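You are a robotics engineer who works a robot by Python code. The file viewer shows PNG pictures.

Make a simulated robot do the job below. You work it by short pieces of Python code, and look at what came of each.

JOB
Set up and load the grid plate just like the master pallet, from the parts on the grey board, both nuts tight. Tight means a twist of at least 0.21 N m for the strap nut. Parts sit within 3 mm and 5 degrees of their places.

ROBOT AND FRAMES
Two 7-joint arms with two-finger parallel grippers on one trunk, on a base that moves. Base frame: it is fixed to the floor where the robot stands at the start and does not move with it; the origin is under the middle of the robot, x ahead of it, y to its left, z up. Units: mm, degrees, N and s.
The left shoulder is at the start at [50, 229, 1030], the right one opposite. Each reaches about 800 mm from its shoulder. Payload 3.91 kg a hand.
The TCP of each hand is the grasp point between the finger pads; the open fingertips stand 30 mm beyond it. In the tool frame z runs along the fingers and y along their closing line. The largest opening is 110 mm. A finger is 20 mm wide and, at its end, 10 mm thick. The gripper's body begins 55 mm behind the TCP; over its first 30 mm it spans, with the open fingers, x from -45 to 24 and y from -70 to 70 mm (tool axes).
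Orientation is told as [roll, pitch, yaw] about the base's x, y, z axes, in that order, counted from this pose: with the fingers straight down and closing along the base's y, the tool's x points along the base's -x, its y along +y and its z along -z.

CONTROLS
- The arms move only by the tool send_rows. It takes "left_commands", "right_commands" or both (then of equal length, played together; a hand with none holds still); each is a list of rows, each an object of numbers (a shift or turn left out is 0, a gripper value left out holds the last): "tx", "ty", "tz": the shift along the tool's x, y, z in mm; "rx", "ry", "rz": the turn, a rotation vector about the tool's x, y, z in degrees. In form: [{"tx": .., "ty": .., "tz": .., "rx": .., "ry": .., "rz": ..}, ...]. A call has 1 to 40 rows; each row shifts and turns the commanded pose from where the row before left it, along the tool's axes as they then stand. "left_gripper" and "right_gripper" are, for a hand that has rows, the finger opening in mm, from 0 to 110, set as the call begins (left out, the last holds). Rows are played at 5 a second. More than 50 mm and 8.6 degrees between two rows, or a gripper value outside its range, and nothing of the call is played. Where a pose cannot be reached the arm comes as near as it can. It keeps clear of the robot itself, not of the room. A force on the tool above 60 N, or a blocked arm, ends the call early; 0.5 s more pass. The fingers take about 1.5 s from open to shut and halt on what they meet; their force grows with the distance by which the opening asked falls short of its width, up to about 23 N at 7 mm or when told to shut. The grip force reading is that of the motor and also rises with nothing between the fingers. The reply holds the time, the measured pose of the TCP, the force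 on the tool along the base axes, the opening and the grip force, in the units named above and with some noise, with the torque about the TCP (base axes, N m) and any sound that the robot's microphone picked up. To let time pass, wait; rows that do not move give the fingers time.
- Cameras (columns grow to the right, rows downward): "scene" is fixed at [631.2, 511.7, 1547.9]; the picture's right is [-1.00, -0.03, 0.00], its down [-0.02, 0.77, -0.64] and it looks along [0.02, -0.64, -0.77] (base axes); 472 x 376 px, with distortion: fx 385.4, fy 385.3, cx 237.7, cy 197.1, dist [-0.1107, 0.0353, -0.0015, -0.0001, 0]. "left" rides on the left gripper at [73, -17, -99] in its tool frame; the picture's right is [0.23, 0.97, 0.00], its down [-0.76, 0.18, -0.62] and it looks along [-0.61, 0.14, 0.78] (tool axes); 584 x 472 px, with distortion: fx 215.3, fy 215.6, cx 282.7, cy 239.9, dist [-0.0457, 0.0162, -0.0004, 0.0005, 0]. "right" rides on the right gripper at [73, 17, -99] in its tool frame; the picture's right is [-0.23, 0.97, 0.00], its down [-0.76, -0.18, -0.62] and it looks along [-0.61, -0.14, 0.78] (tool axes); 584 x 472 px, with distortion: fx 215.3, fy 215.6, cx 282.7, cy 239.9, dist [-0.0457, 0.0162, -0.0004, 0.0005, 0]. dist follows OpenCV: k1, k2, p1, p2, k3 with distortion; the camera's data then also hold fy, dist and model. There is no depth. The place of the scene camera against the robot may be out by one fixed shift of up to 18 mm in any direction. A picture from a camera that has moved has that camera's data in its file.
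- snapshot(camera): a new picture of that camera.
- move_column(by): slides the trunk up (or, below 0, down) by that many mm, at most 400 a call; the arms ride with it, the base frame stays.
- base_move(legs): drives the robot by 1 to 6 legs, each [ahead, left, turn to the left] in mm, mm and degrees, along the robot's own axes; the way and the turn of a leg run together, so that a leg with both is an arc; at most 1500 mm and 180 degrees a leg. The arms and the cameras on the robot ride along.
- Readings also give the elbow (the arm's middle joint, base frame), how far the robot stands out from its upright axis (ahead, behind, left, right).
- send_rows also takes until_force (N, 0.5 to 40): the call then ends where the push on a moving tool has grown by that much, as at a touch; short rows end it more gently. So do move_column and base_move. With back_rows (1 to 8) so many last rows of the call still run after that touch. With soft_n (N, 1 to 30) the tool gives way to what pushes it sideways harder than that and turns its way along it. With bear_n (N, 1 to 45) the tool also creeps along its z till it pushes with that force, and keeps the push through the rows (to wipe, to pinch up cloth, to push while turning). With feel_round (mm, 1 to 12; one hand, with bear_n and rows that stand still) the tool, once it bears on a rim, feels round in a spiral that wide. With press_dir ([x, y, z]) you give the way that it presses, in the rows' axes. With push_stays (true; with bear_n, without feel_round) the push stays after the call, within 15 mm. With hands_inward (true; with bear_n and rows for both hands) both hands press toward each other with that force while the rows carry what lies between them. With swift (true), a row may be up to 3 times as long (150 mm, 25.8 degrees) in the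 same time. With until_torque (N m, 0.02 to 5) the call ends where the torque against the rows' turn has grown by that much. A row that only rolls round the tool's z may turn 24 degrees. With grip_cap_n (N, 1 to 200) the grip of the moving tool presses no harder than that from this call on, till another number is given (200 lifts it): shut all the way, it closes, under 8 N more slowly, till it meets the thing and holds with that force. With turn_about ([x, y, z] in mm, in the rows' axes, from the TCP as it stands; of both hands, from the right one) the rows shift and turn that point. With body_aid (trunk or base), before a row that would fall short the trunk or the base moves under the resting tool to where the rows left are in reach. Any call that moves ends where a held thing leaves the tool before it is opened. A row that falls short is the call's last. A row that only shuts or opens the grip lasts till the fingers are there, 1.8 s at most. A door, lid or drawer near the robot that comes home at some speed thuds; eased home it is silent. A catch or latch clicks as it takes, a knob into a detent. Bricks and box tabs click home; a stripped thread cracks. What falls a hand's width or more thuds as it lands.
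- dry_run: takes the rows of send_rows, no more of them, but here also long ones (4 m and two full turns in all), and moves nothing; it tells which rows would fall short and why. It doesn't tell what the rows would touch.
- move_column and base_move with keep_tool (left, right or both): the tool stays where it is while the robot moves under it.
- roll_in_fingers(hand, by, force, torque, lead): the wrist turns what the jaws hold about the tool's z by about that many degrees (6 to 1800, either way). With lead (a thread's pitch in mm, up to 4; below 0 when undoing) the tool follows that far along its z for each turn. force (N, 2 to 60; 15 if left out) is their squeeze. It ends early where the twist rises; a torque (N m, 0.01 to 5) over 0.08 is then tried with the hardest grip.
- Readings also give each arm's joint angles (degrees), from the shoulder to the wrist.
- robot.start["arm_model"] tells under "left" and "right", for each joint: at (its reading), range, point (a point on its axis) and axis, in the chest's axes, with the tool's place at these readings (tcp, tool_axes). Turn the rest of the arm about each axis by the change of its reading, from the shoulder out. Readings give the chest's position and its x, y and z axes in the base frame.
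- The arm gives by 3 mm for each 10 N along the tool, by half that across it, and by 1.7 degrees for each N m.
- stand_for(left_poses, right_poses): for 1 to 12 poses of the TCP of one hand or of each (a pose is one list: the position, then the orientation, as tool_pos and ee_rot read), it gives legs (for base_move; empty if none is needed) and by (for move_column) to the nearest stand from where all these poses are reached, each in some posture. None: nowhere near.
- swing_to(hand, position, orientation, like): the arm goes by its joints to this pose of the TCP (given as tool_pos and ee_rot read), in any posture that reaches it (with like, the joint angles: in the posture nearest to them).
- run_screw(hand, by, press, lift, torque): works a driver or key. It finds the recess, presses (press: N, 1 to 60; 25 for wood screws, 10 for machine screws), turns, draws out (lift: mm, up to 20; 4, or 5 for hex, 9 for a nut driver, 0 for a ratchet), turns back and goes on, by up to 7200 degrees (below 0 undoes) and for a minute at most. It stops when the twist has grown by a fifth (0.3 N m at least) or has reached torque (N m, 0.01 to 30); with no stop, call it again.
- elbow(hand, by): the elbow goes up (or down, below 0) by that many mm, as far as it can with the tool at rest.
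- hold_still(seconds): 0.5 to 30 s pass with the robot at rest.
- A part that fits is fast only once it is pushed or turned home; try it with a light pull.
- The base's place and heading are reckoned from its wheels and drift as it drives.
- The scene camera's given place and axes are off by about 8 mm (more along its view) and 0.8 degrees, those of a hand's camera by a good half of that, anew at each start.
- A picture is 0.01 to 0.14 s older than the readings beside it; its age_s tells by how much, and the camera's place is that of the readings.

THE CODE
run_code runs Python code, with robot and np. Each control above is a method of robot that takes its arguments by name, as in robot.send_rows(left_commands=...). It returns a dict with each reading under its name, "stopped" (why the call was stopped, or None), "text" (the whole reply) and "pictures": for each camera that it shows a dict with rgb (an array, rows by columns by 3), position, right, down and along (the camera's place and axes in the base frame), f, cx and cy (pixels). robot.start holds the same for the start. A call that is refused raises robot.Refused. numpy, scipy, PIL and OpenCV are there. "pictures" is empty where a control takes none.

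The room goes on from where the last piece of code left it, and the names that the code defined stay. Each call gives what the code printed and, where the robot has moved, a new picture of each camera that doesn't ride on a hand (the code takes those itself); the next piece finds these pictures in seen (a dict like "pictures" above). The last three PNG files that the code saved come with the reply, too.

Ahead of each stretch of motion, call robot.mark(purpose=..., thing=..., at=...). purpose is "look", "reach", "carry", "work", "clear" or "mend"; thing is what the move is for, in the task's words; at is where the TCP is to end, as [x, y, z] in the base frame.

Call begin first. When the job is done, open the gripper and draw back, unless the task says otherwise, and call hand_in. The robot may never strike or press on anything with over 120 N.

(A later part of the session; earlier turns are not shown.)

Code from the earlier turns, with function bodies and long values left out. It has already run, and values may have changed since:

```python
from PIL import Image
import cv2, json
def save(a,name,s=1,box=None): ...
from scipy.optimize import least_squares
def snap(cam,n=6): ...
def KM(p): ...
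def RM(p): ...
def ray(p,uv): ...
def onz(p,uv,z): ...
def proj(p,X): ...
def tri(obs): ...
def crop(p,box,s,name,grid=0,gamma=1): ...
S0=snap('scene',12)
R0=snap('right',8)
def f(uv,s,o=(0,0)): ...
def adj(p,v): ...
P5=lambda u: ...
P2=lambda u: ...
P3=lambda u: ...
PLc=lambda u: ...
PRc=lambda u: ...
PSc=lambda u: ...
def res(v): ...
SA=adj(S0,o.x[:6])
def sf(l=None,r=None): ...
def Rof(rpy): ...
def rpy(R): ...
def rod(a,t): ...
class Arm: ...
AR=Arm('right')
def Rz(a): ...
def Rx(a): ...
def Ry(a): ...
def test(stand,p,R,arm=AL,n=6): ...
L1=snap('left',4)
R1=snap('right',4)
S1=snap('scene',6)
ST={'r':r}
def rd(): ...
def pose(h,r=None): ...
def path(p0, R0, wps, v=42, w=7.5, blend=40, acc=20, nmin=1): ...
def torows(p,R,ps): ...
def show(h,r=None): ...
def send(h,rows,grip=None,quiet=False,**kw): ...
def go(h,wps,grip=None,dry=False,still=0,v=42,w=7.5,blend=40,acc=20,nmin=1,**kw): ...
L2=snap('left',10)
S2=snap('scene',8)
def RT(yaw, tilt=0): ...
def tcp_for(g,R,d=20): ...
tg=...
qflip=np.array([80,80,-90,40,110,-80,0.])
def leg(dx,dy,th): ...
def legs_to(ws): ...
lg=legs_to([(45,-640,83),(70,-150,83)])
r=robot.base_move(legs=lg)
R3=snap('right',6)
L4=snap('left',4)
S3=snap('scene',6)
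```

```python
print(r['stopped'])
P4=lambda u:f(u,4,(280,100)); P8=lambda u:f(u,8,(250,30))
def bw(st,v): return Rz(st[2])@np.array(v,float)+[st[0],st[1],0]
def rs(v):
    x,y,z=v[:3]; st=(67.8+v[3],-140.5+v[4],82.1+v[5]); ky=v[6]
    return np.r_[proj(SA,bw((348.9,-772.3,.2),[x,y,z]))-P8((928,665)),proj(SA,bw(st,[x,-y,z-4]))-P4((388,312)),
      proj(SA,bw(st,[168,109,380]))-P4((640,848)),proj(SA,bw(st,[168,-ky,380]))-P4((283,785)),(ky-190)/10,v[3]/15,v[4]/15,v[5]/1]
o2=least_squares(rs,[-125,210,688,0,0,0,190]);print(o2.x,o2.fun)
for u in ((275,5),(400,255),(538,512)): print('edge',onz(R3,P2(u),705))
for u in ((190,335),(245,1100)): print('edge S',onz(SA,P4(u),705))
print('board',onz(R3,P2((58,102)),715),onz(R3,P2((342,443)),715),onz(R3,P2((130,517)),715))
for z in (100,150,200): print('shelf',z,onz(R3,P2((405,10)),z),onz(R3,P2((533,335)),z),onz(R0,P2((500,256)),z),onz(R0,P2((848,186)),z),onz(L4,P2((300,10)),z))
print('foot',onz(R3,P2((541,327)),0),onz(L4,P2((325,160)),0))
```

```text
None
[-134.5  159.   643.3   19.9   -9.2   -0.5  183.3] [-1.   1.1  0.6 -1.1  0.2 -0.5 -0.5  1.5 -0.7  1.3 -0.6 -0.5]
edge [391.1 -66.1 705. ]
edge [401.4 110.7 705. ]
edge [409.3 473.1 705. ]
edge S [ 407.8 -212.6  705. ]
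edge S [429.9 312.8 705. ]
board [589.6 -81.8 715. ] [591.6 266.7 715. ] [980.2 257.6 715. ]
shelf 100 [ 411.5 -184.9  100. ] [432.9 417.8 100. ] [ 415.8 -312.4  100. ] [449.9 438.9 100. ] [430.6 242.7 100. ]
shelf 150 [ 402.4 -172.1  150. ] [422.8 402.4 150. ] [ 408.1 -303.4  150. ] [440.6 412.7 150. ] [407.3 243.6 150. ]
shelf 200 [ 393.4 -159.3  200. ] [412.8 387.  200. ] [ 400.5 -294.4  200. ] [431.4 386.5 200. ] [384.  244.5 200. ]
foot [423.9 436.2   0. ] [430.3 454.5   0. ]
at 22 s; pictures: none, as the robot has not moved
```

```python
robot.mark(purpose='reach',thing='parts on the grey board',at=[332,160,1069])
r=robot.base_move(legs=[[12,-86,0]]); ST['r']=r; print(r['text'],r['stopped'])
R4=snap('right',8);S4=snap('scene',6)
crop(R4,(0,0,584,320),2,'a.png');crop(S4,(280,100,472,376),4,'c.png',gamma=.8)
```

```text
clock: 25.2
left_tool_pos: [-32.6, 330.1, 1019.0]
left_ee_rot: [0.0, 0.3, 97.1]
left_force: [0.0, -0.8, 0.4]
left_wrist_torque: [-0.02, 0.02, -0.01]
left_opening: 110.3
left_finger_force: 0.0
left_joint angles: [114.6, 42.9, -90.1, 95.0, 110.2, -104.8, 69.9]
left_elbow: [-277.0, 182.0, 1127.8]
right_tool_pos: [286.7, 157.9, 1069.0]
right_ee_rot: [-0.1, 0.0, 82.1]
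right_force: [0.7, -0.2, 0.4]
right_wrist_torque: [0.0, 0.0, 0.02]
right_opening: 110.1
right_finger_force: 0.1
right_joint angles: [110.0, 37.4, -65.7, 112.7, -58.4, 115.2, -93.9]
right_elbow: [543.6, 86.9, 1122.1]
trunk travel left (down, up): [-246.0, 257.0]
robot x, y, heading: [104.9, -144.0, 82.1]
stands out: [499.0, 295.0, 487.0, 471.0]
chest position: [104.5, -143.3, 1026.0]
chest axes: [[0.1376, 0.9905, 0.0], [-0.9905, 0.1376, 0.0], [0.0, 0.0, 1.0]]
stops so far: 1
stopped in leg 1: the robot was blocked (the scanner: something stands in the base's way); the commanded pose is now the measured one stopped in leg 1: the robot was blocked (the scanner: something stands in the base's way); the commanded pose is now the measured one
at 25 s; pictures: scene, a.png, c.png
```

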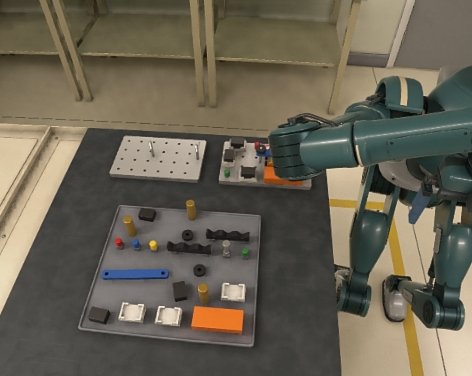

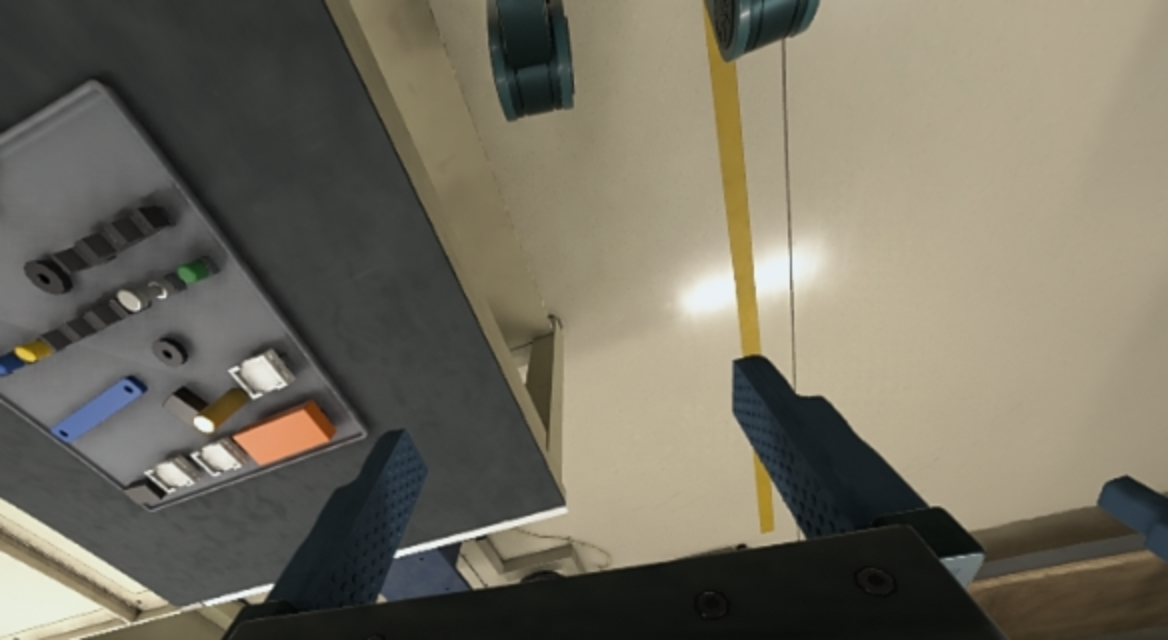

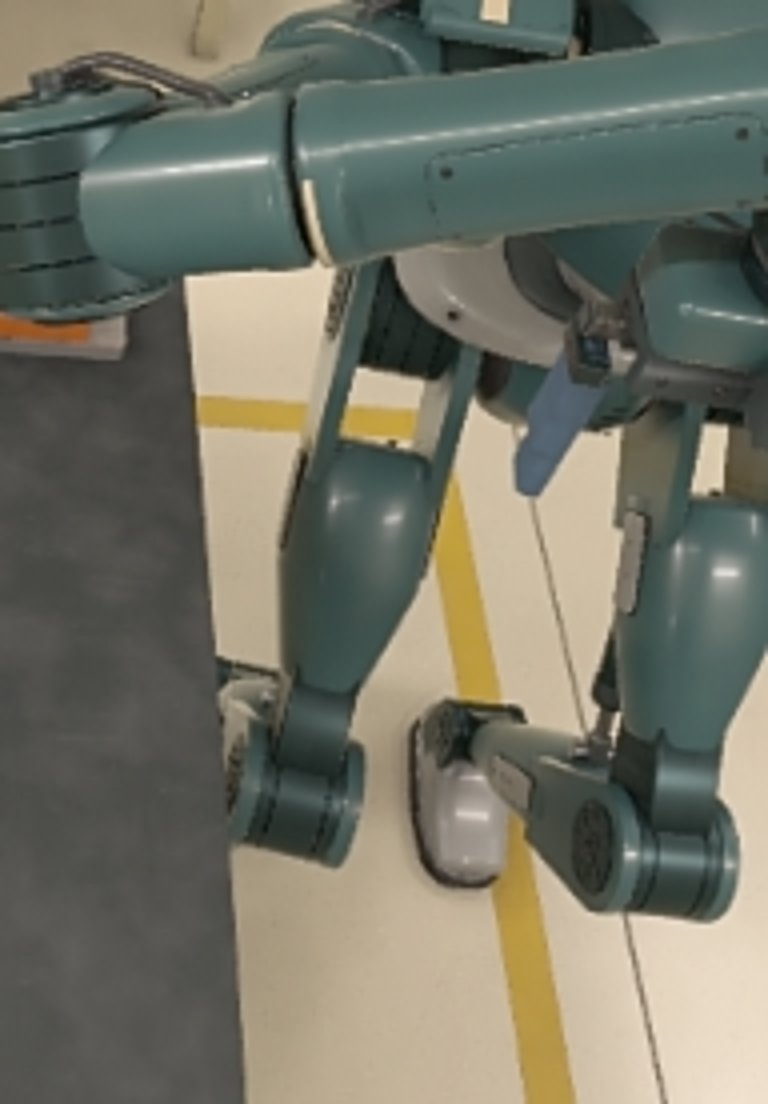

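```python
H='right'
def dry(wps,start=None):
    p,R=pose(H); ps=[]
    for q,Q in wps: ps.append((np.array(q,float),Q))
    rows=torows(p,R,ps); t=robot.dry_run(right_commands=rows)['text']; print(t)
OV=([760,-50,940],RT(180,25))
go(H,[([560,90,1020],RT(135,10)),OV],dry=True)
W=([560,90,1020],RT(135,10))
off=np.array([-15,0,0])
for k,g,R in [('nest1',[993,-350,730],RT(180,26)),('nest2',[1015,-292,730],RT(180,26)),('nut1',[924,-287,775],RT(180,0)),('blkC',[957,209,722],RT(172,38)),('strap',[896,106,725],RT(180,0)),('cylB',[933,-22,750],RT(90,-45)),('nestA',[661,140,725],RT(270,26))]:
    p=tcp_for(np.array(g)+off,R); print(k,end=': '); dry([W,OV,(p+[0,0,60],R),(p,R)])
crop(S0,(320,140,400,285),9,'a.png',gamma=.7)
crop(S2,(230,50,310,150),12,'b.png',gamma=.7)
```

```text
15 right hand would fall short: row 6, 7, 8, 9, 10, 11, 12, 13, 14, 15 (row 6: joint 6, 7 at its end (1 is at the shoulder); short by 3.0 mm and 1.0 degrees; another posture of the arm reaches the last pose; with body_aid the robot looks for a place from which the rows are in reach)
nest1: right hand would fall short: row 1, 2, 3, 4 (row 1: joint 6, 7 at its end (1 is at the shoulder); short by 74.0 mm and 14.0 degrees; another posture of the arm reaches the last pose; with body_aid the robot looks for a place from which the rows are in reach)
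nest2: right hand would fall short: row 1, 2, 3, 4 (row 1: joint 6, 7 at its end (1 is at the shoulder); short by 74.0 mm and 14.0 degrees; another posture of the arm reaches the last pose; with body_aid the robot looks for a place from which the rows are in reach)
nut1: right hand would fall short: row 1, 2, 3, 4 (row 1: joint 6, 7 at its end (1 is at the shoulder); short by 74.0 mm and 14.0 degrees; another posture of the arm reaches the last pose; with body_aid the robot looks for a place from which the rows are in reach)
blkC: right hand would fall short: row 1, 2, 3, 4 (row 1: joint 6, 7 at its end (1 is at the shoulder); short by 74.0 mm and 14.0 degrees; another posture of the arm reaches the last pose; with body_aid the robot looks for a place from which the rows are in reach)
strap: right hand would fall short: row 1, 2, 3, 4 (row 1: joint 6, 7 at its end (1 is at the shoulder); short by 74.0 mm and 14.0 degrees; another posture of the arm reaches the last pose; with body_aid the robot looks for a place from which the rows are in reach)
cylB: right hand would fall short: row 1, 2, 3, 4 (row 1: joint 6, 7 at its end (1 is at the shoulder); short by 74.0 mm and 14.0 degrees; another posture of the arm reaches the last pose; with body_aid the robot looks for a place from which the rows are in reach)
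nestA: right hand would fall short: row 1, 2, 3, 4 (row 1: joint 6, 7 at its end (1 is at the shoulder); short by 74.0 mm and 14.0 degrees; another posture of the arm reaches the last pose; with body_aid the robot looks for a place from which the rows are in reach)
at 25 s; pictures: scene, a.png, b.png
```

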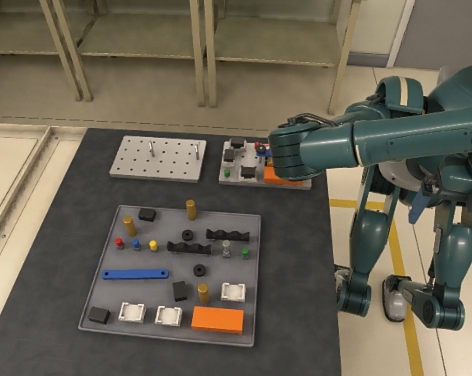

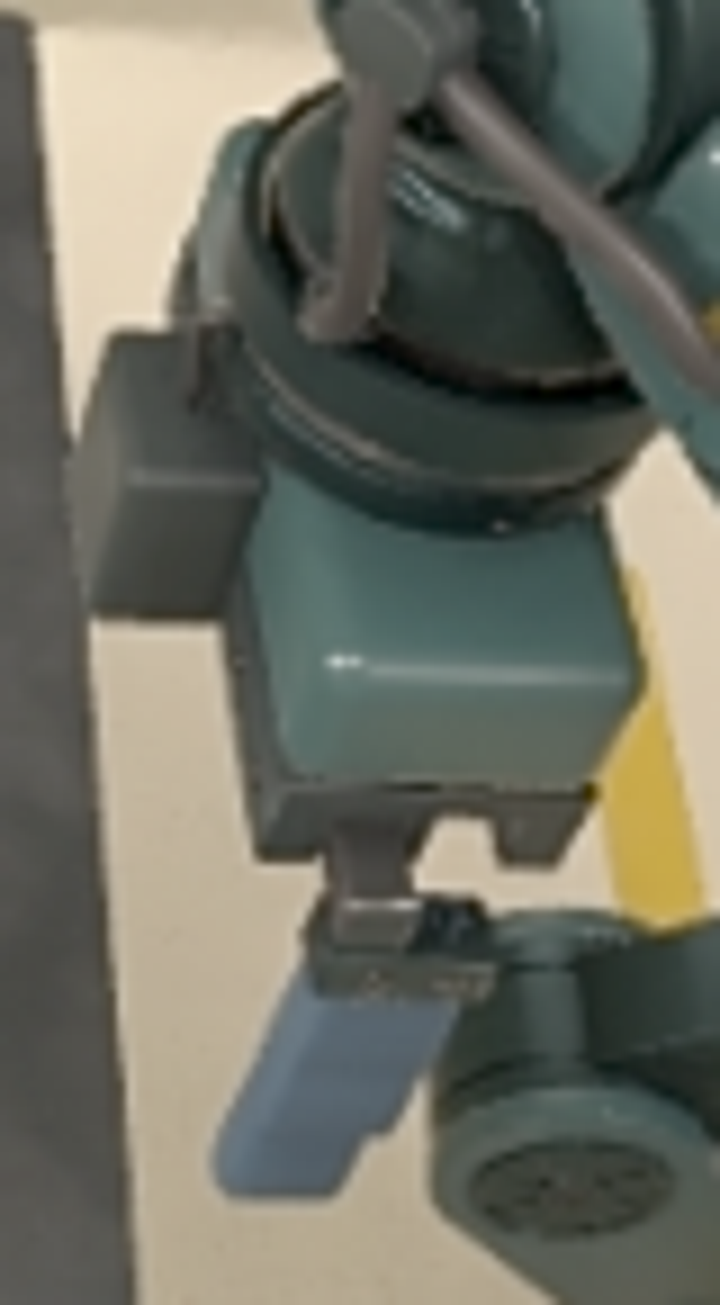

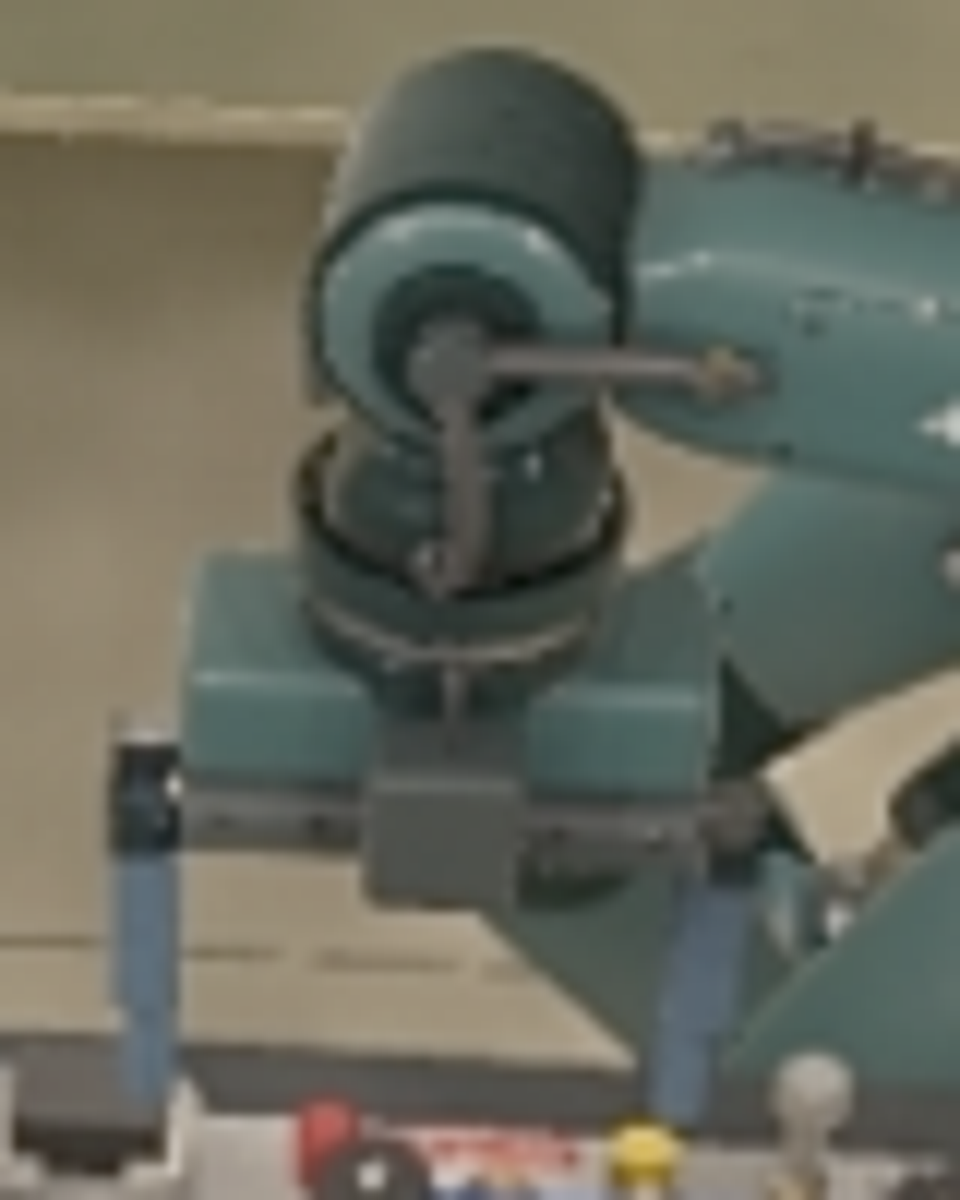

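```python
def chest():
    r=rd(); return np.array(r['chest position']),np.array(r['chest axes']).T
def ikw(p,R,q0):
    c,C=chest(); return AR.ik(C.T@(np.array(p)-c),C.T@R,q0,it=100)
c,C=chest(); print(C@AR.fk(rd()['right_joint angles'])[0]+c, pose(H)[0],'shoulder',C@[50,-229,0]+c)
Ws=[([450,130,1040],RT(0,0)),([640,40,990],RT(-90,10)),OV]
q=np.array(rd()['right_joint angles']); p,R=pose(H)
ps=path(p,R,Ws,w=8.4); print(len(ps))
for a,b in ps: q,e=ikw(a,b,q)
print(q,e); qov=q
go(H,Ws,dry=True,w=8.4)
for k,g,R in [('nest1',[993,-350,730],RT(180,26)),('nest2',[1015,-292,730],RT(180,26)),('nut1',[924,-287,775],RT(180,0)),('blkC',[957,209,722],RT(172,38)),('strap',[896,106,725],RT(180,0)),('cylB',[933,-22,750],RT(90,-45)),('nestA',[661,140,725],RT(270,26))]:
    p=tcp_for(np.array(g)+off,R); print(k,end=': '); dry(Ws+[(p+[0,0,60],R),(p,R)]); print('    ',ikw(p,R,qov))
```

```text
[ 285.4  158.8 1069.1] [ 286.7  157.9 1069. ] shoulder [ 338.2 -125.3 1026. ]
33
[ 102.3  123.1  -78.8  115.4 -111.6  103.8   66.4] 0.10139747694842739
33 right hand would fall short: row 15, 16, 17, 18, 19, 20, 21 (row 15: joint 1, 6 at its end (1 is at the shoulder); short by 5.0 mm and 2.0 degrees; another posture of the arm reaches the last pose; with body_aid the robot looks for a place from which the rows are in reach)
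nest1: right hand would fall short: row 2, 3, 4, 5 (row 2: joint 1, 6 at its end (1 is at the shoulder); short by 130.0 mm and 53.0 degrees; another posture of the arm reaches the last pose; with body_aid the robot looks for a place from which the rows are in reach)
     (array([ 118.7,  121.1,  -99.4,   28. , -106. ,   58.8,  -10.2]), np.float64(0.1441746341535319))
nest2: right hand would fall short: row 2, 3, 4, 5 (row 2: joint 1, 6 at its end (1 is at the shoulder); short by 130.0 mm and 53.0 degrees; another posture of the arm reaches the last pose; with body_aid the robot looks for a place from which the rows are in reach)
     (array([ 123.3,  114.9, -108.2,   26.3, -105.4,   57.5,   -3.9]), np.float64(0.11302943321299816))
nut1: right hand would fall short: row 2, 3, 4, 5 (row 2: joint 1, 6 at its end (1 is at the shoulder); short by 130.0 mm and 53.0 degrees; another posture of the arm reaches the last pose; with body_aid the robot looks for a place from which the rows are in reach)
     (array([ 105.8,  115.6,  -95.7,   34.5, -101. ,   89.3,    1.4]), np.float64(0.17338444662072328))
blkC: right hand would fall short: row 2, 3, 4 (row 2: joint 1, 6 at its end (1 is at the shoulder); short by 130.0 mm and 53.0 degrees; another posture of the arm reaches the last pose; with body_aid the robot looks for a place from which the rows are in reach)
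     (array([  76. ,   53.3, -109.7,   19.8, -101. ,   53.9,   71.6]), np.float64(0.0925114225434953))
strap: right hand would fall short: row 2, 3, 4 (row 2: joint 1, 6 at its end (1 is at the shoulder); short by 130.0 mm and 53.0 degrees; another posture of the arm reaches the last pose; with body_aid the robot looks for a place from which the rows are in reach)
     (array([  86.8,   73. , -116.7,   32.5,  -64.7,   73.7,   38.2]), np.float64(0.12214735255525899))
cylB: right hand would fall short: row 2, 3, 4 (row 2: joint 1, 6 at its end (1 is at the shoulder); short by 130.0 mm and 53.0 degrees; another posture of the arm reaches the last pose; with body_aid the robot looks for a place from which the rows are in reach)
     (array([ 144. ,  111.5, -127.2,   33.9,  -66.5,   77.1,   94. ]), np.float64(0.13819933574961749))
nestA: right hand would fall short: row 2, 3, 4 (row 2: joint 1, 6 at its end (1 is at the shoulder); short by 130.0 mm and 53.0 degrees; another posture of the arm reaches the last pose; with body_aid the robot looks for a place from which the rows are in reach)
     (array([ 103.1,  107.8, -121.3,  112.9, -101.2,   48.4,   -0.2]), np.float64(0.03485608999223303))
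at 25 s; pictures: scene
```

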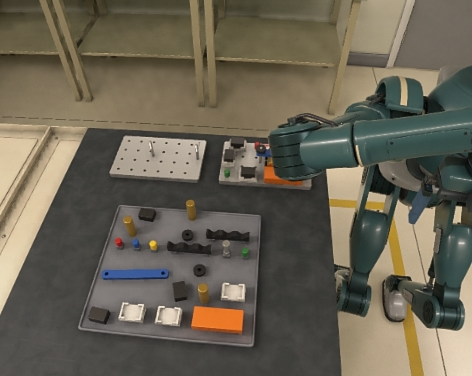

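```python
OV=([775,-50,900],RT(180,25))
qov,e=ikw(*OV,[95,110,-95,110,-95,85,60]); print(qov,e)
q0=np.array(rd()['right_joint angles'])
for t in np.linspace(0,1,7):
    p,R,P=AR.fk(q0+(qov-q0)*t); print(C@p+c,C@P[3]+c,C@R[:,2])
robot.mark(purpose='reach',thing='parts on the grey board',at=OV[0])
r=robot.swing_to(hand=H,position=OV[0],orientation=list(map(float,rpy(OV[1]))),like=list(map(float,qov))); ST['r']=r; show(H)
V={}
def view(name,n=8):
    p=snap(H,n); p['tcp'],p['R']=pose(H); V[name]=p; return p
view('ov',12)
crop(V['ov'],(60,0,520,300),3,'a.png',gamma=.85)
```

```text
[  95.4  125.   -83.5  113.7 -112.    92.3   67.9] 0.004240142573696528
[ 285.4  158.8 1069.1] [ 543.2   87.5 1121.7] [-0. -0. -1.]
[ 361.9  194.5 1049.4] [ 595.4   34.6 1095. ] [-0.1  0.1 -1. ]
[ 452.6  206.9 1022.7] [ 630.9  -30.7 1068.8] [-0.   0.2 -1. ]
[549.5 189.6 990.8] [ 647.5 -103.9 1045.8] [ 0.   0.2 -1. ]
[642.6 139.6 956.9] [ 643.9 -180.3 1028.1] [ 0.2  0.2 -1. ]
[721.   57.8 925.1] [ 620.5 -254.5 1017.1] [ 0.3  0.1 -0.9]
[775. -50. 900.] [ 578.9 -321.2 1013. ] [ 0.4 -0.  -0.9]
t 28.8 pos [775.9, -49.5, 899.7] rot [0.0, 25.1, 179.9] F [1.0, 1.0, 0.1] T [0.01, 0.0, -0.01] open 110.1 grip 0.1 
  q [98.7, 125.0, -85.1, 113.8, -113.4, 93.8, 67.3] elb [579.6, -320.8, 1005.3] chest [104.5, -142.4, 1027.3] stop None
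  NOTE ['stops so far: 1']
at 29 s; pictures: scene, a.png
```

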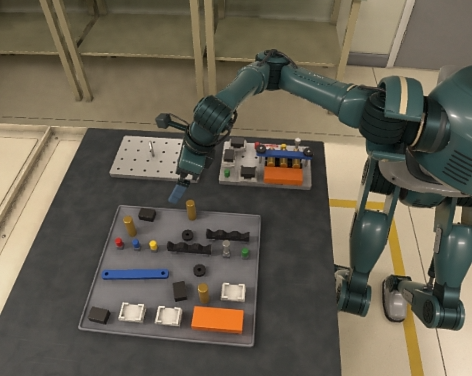

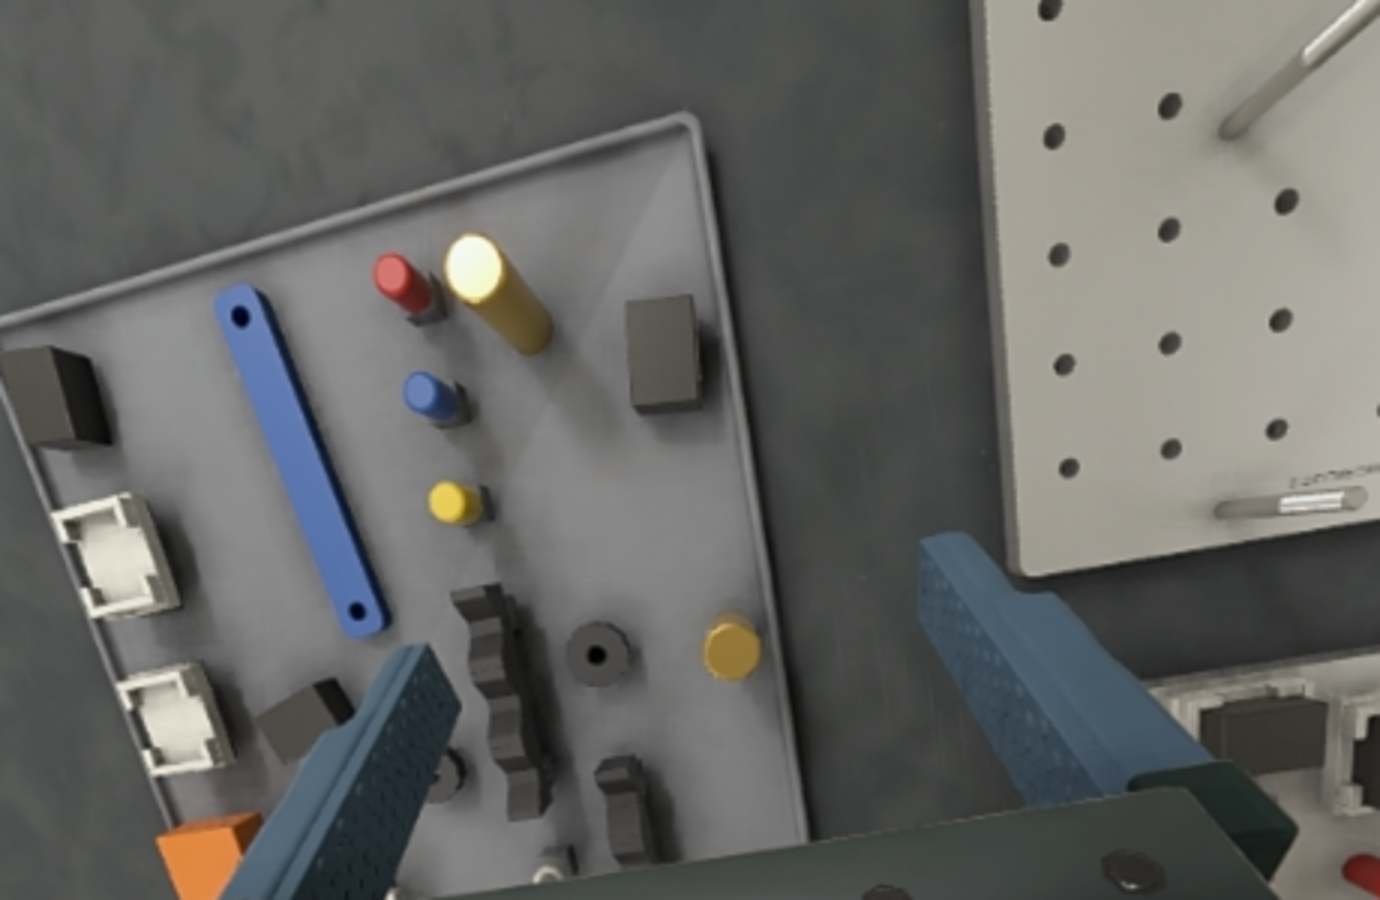

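```python
def draw(p,box,s,name,lines=(),pts=(),gamma=.85,ret=False):
    a=(255*(p['rgb']/255.)**gamma).astype(np.uint8)
    im=Image.fromarray(a).crop(box); im=np.array(im.resize((im.width*s,im.height*s),Image.BICUBIC))
    tf=lambda X:(proj(p,X)-box[:2]+.5)*s-.5
    for L in lines:
        col=(0,255,0)
        if isinstance(L,tuple): L,col=L
        L=np.array(L,float); L=np.vstack([np.linspace(L[i],L[i+1],4) for i in range(len(L)-1)])
        cv2.polylines(im,[np.round(tf(L)*16).astype(np.int32)],False,col,1,cv2.LINE_AA,4)
    for X in pts:
        u=tf(np.array(X,float)); cv2.drawMarker(im,tuple(int(round(x)) for x in u),(255,0,255),cv2.MARKER_CROSS,9,1)
    if ret: return im
    Image.fromarray(im).save(name)
def rect(p,z,xr,yr,s,name=None,gamma=.85,grid=20,lines=()):
    # top view: picture right = +x, up = +y
    xs=np.arange(xr[0],xr[1],1/s); ys=np.arange(yr[1],yr[0],-1/s)
    X,Y=np.meshgrid(xs,ys); uv=proj(p,np.stack([X,Y,X*0+z],-1)).astype(np.float32)
    im=cv2.remap((255*(p['rgb']/255.)**gamma).astype(np.uint8),uv[...,0],uv[...,1],cv2.INTER_CUBIC)
    if name:
        if grid:
            for x in np.arange(np.ceil(xr[0]/grid)*grid,xr[1],grid):
                u=int(round((x-xr[0])*s)); cv2.putText(im,'%d'%x,(u-14,12),0,.4,(0,255,255),1)
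                for y in np.arange(np.ceil(yr[0]/grid)*grid,yr[1],grid): cv2.drawMarker(im,(u,int(round((yr[1]-y)*s))),(0,255,255),cv2.MARKER_CROSS,5,1)
            for y in np.arange(np.ceil(yr[0]/grid)*grid,yr[1],grid): cv2.putText(im,'%d'%y,(0,int((yr[1]-y)*s)+4),0,.4,(0,255,255),1)
        for L in lines:
            L=np.array(L); cv2.polylines(im,[np.round(np.c_[(L[:,0]-xr[0])*s,(yr[1]-L[:,1])*s]*16).astype(np.int32)],False,(0,255,0),1,cv2.LINE_AA,4)
        Image.fromarray(im).save(name)
    return im
def fingers(p,o):
    out=[]
    for s in (-1,1):
        out.append([p['tcp']+p['R']@v for v in ([-10,s*o/2,-20],[-10,s*o/2,30],[10,s*o/2,30],[10,s*o/2,-20])])
        out.append([p['tcp']+p['R']@v for v in ([10,s*o/2,30],[10,s*(o/2+10),30],[10,s*(o/2+10),0])])
    return out
p=V['ov']; print(p['R'].T@(p['position']-p['tcp']), (p['R'].T@RM(p)*1000))
a=draw(p,(130,200,230,310),7,'',fingers(p,110),ret=True,gamma=.6);b=draw(p,(350,165,450,275),7,'',fingers(p,110),ret=True,gamma=.6)
Image.fromarray(np.hstack([a,b])).save('a.png')
rect(p,720,(560,1060),(-400,280),2,'b.png',grid=50)
print([robot.snapshot(camera='right')['pictures']['right']['position'] for i in range(4)])
```

```text
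[ 72.5  17.6 -99.5] [[-225.6 -761.9 -607.1]
 [ 974.2 -176.7 -140.4]
 [  -0.3 -623.1  782.1]]
[array([ 799.3,  -67.1, 1020.5]), array([ 799.3,  -67.1, 1020.5]), array([ 799.3,  -67.1, 1020.5]), array([ 799.3,  -67.1, 1020.5])]
at 29 s; pictures: a.png, b.png
```

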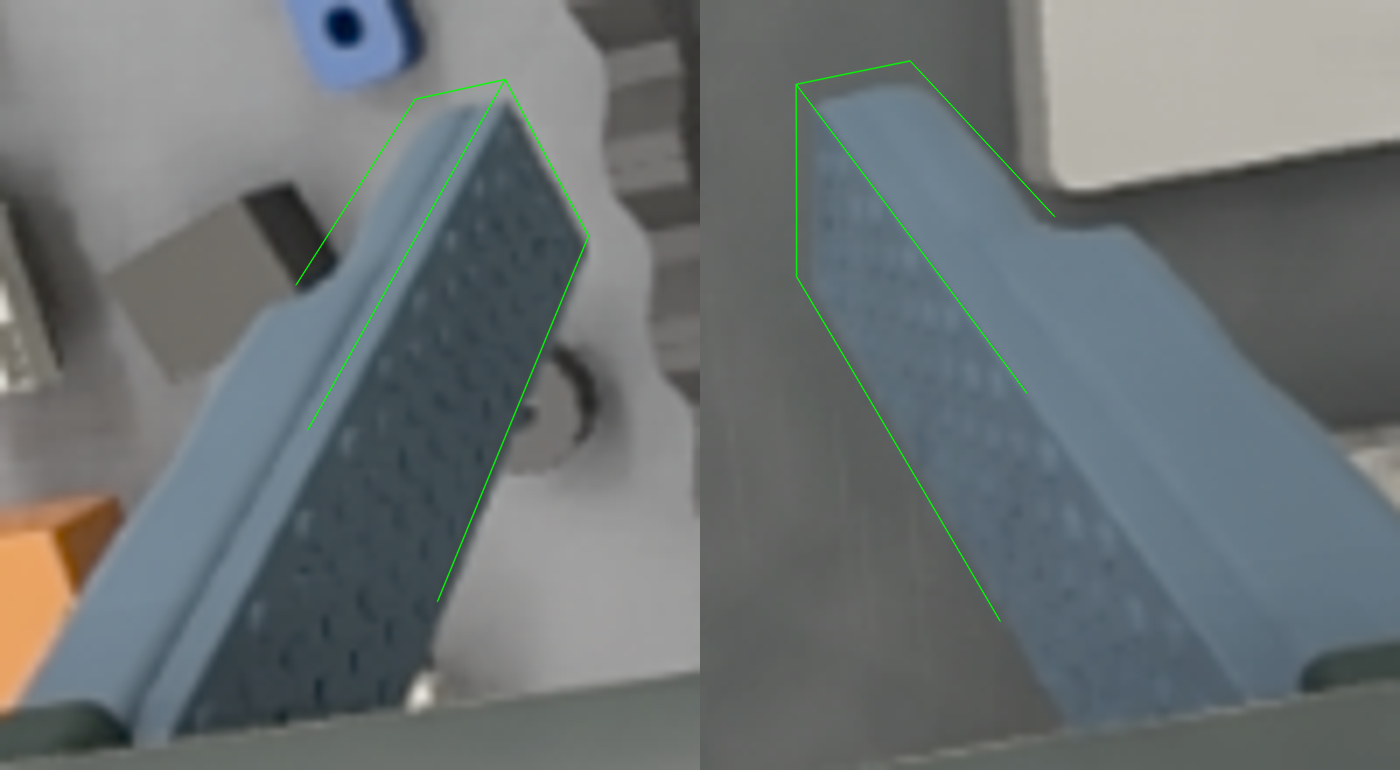

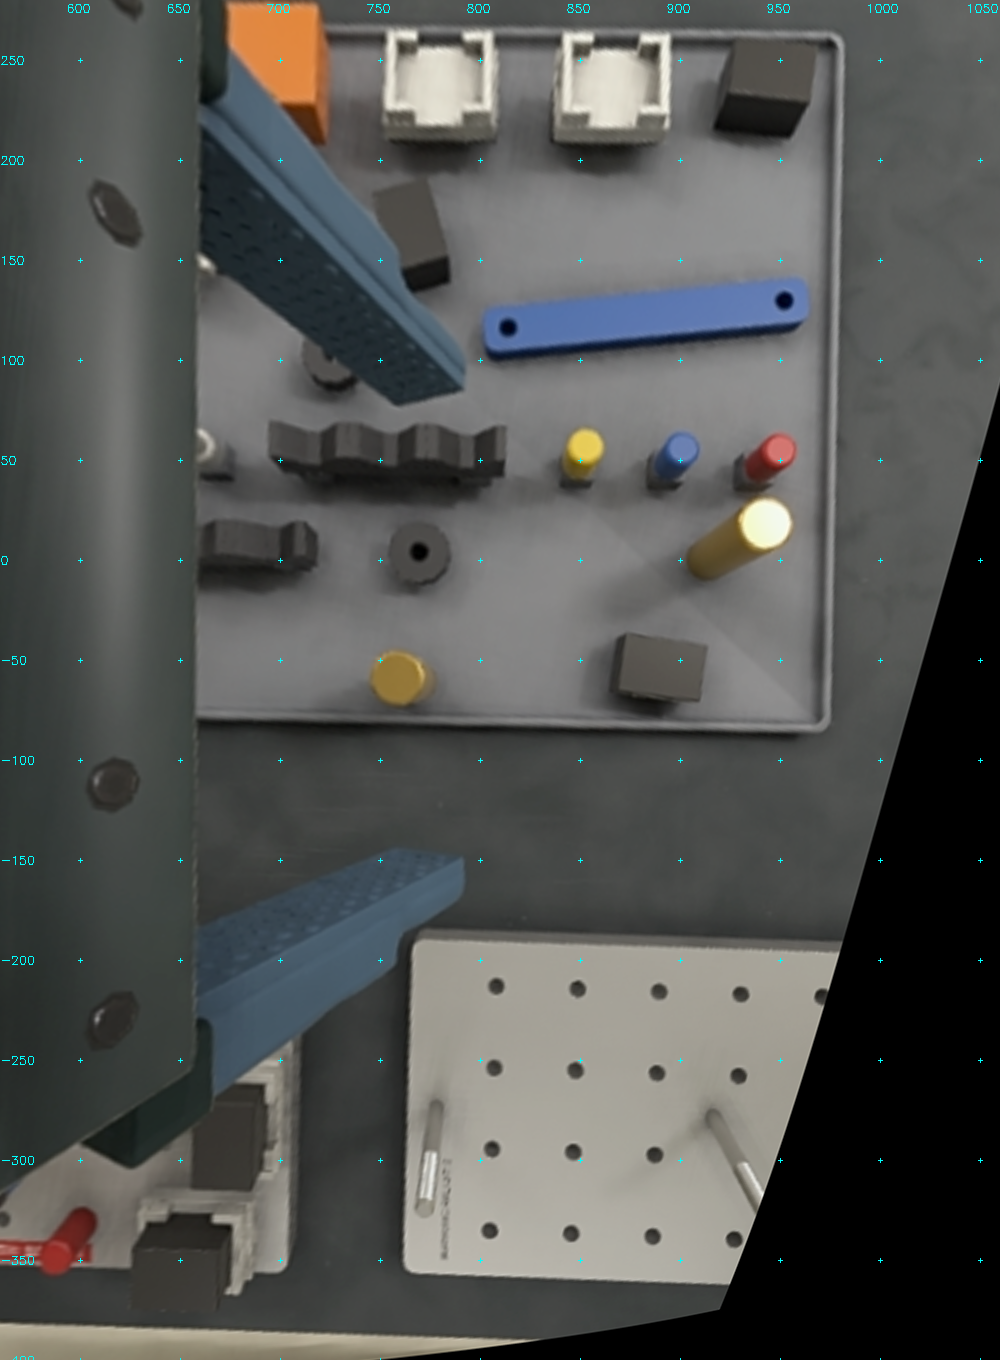

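```python
from scipy import ndimage as ndi
GU=[(u,v) for v in (-60,-20,20,60) for u in (100,60,20,-20,-60,-100)]
def pw(pl,u,v,h=0):
    x,y,z,th=pl[:4]; return np.array([x,y,z+h])+Rz(th)@np.array([u,v,0.])
def patch(p,X,half,s,ch=None):
    xs=np.arange(-half,half+1e-6,1/s); A,B=np.meshgrid(xs,xs)
    uv=proj(p,np.stack([X[0]+A,X[1]+B,A*0+X[2]],-1)).astype(np.float32)
    if uv[...,0].min()<1 or uv[...,1].min()<1 or uv[...,0].max()>p['rgb'].shape[1]-2 or uv[...,1].max()>p['rgb'].shape[0]-2: return None
    g=p['rgb'].astype(np.float32).mean(2) if ch is None else ch
    return cv2.remap(g,uv[...,0],uv[...,1],cv2.INTER_CUBIC),A,B
def findhole(p,X,search=6,rad=4,minc=.25,bright=90):
    X=np.array(X,float); X0=X.copy()
    if (X-p['position'])@p['along']<30: return None
    o=patch(p,X,search+3,2)
    if o is None: return None
    g,A,B=o; g=ndi.gaussian_filter(g,2*1.5); g=g+1e3*(np.hypot(A,B)>search); i=np.unravel_index(g.argmin(),g.shape); X[:2]+=A[i],B[i]
    for it in range(4):
        o=patch(p,X,rad+6,3)
        if o is None: return None
        g,A,B=o; rr=np.hypot(A,B); ring=(rr>rad+2.8)&(rr<rad+5.5)
        cf=np.linalg.lstsq(np.c_[A[ring],B[ring],np.ones(ring.sum())],g[ring],rcond=None)[0]; bg=cf[0]*A+cf[1]*B+cf[2]
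        if cf[2]<bright or np.std(g[ring]-bg[ring])>.06*cf[2]: 
            if it>1: return None
        d=1-g/np.maximum(bg,1); mx=np.percentile(d[rr<rad],60)
        if mx<minc*.5: return None
        w=np.clip((d/mx-.2)/.6,0,1)*(rr<rad+3)
        X[:2]+=(w*A).sum()/w.sum(),(w*B).sum()/w.sum()
    ra=np.sqrt(w.sum()/9/np.pi)
    if np.linalg.norm(X-X0)>search+1 or not rad*.7<ra<rad*1.6: return None
    return proj(p,X),X,ra
def holes(p,pl,search=6,skip=()):
    out={}
    for uv in GU:
        if uv in skip: continue
        h=findhole(p,pw(pl,*uv),search)
        if h: out[uv]=h
    return out
PL=np.array([904.,-273,725,-1.9])
hv=holes(V['ov'],PL); print(len(hv)); print(np.array([list(k)+list(h[1]-pw(PL,*k))[:2]+[h[2]] for k,h in hv.items()]))
hs=holes(SA,[915.7,-287,722,-2.9],8); print(len(hs))
hl1=holes(L1,[915.7,-287,722,-2.9],14); print(len(hl1), np.mean([h[1]-pw([915.7,-287,722,-2.9],*k) for k,h in hl1.items()],0))
hr1=holes(R1,[915.7,-287,722,-2.9],14); print(len(hr1), np.mean([h[1]-pw([915.7,-287,722,-2.9],*k) for k,h in hr1.items()],0))
rect(L2,725,(430,860),(-400,-160),3,'a.png',grid=20)
rect(R4,725,(560,1000),(-100,280),3,'b.png',grid=50)
```

```text
14
[[ -20.   -60.     2.7   -1.2    4. ]
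 [ -60.   -60.     2.6   -1.1    4. ]
 [-100.   -60.     2.5   -1.     4. ]
 [ -20.   -20.     2.4   -1.1    4. ]
 [ -60.   -20.     2.3   -1.     4. ]
 [-100.   -20.     2.4   -0.9    4. ]
 [  20.    20.     2.3   -0.9    4. ]
 [ -20.    20.     2.1   -0.8    3.9]
 [ -60.    20.     2.1   -0.9    4. ]
 [-100.    20.     2.1   -0.9    4. ]
 [  20.    60.     2.1   -0.7    3.9]
 [ -20.    60.     1.9   -0.7    4. ]
 [ -60.    60.     1.9   -0.7    4. ]
 [-100.    60.     1.8   -0.7    3.9]]
22
19 [ 4.  -0.3  0. ]
7 [-1.6  1.9  0. ]
at 29 s; pictures: a.png, b.png
```

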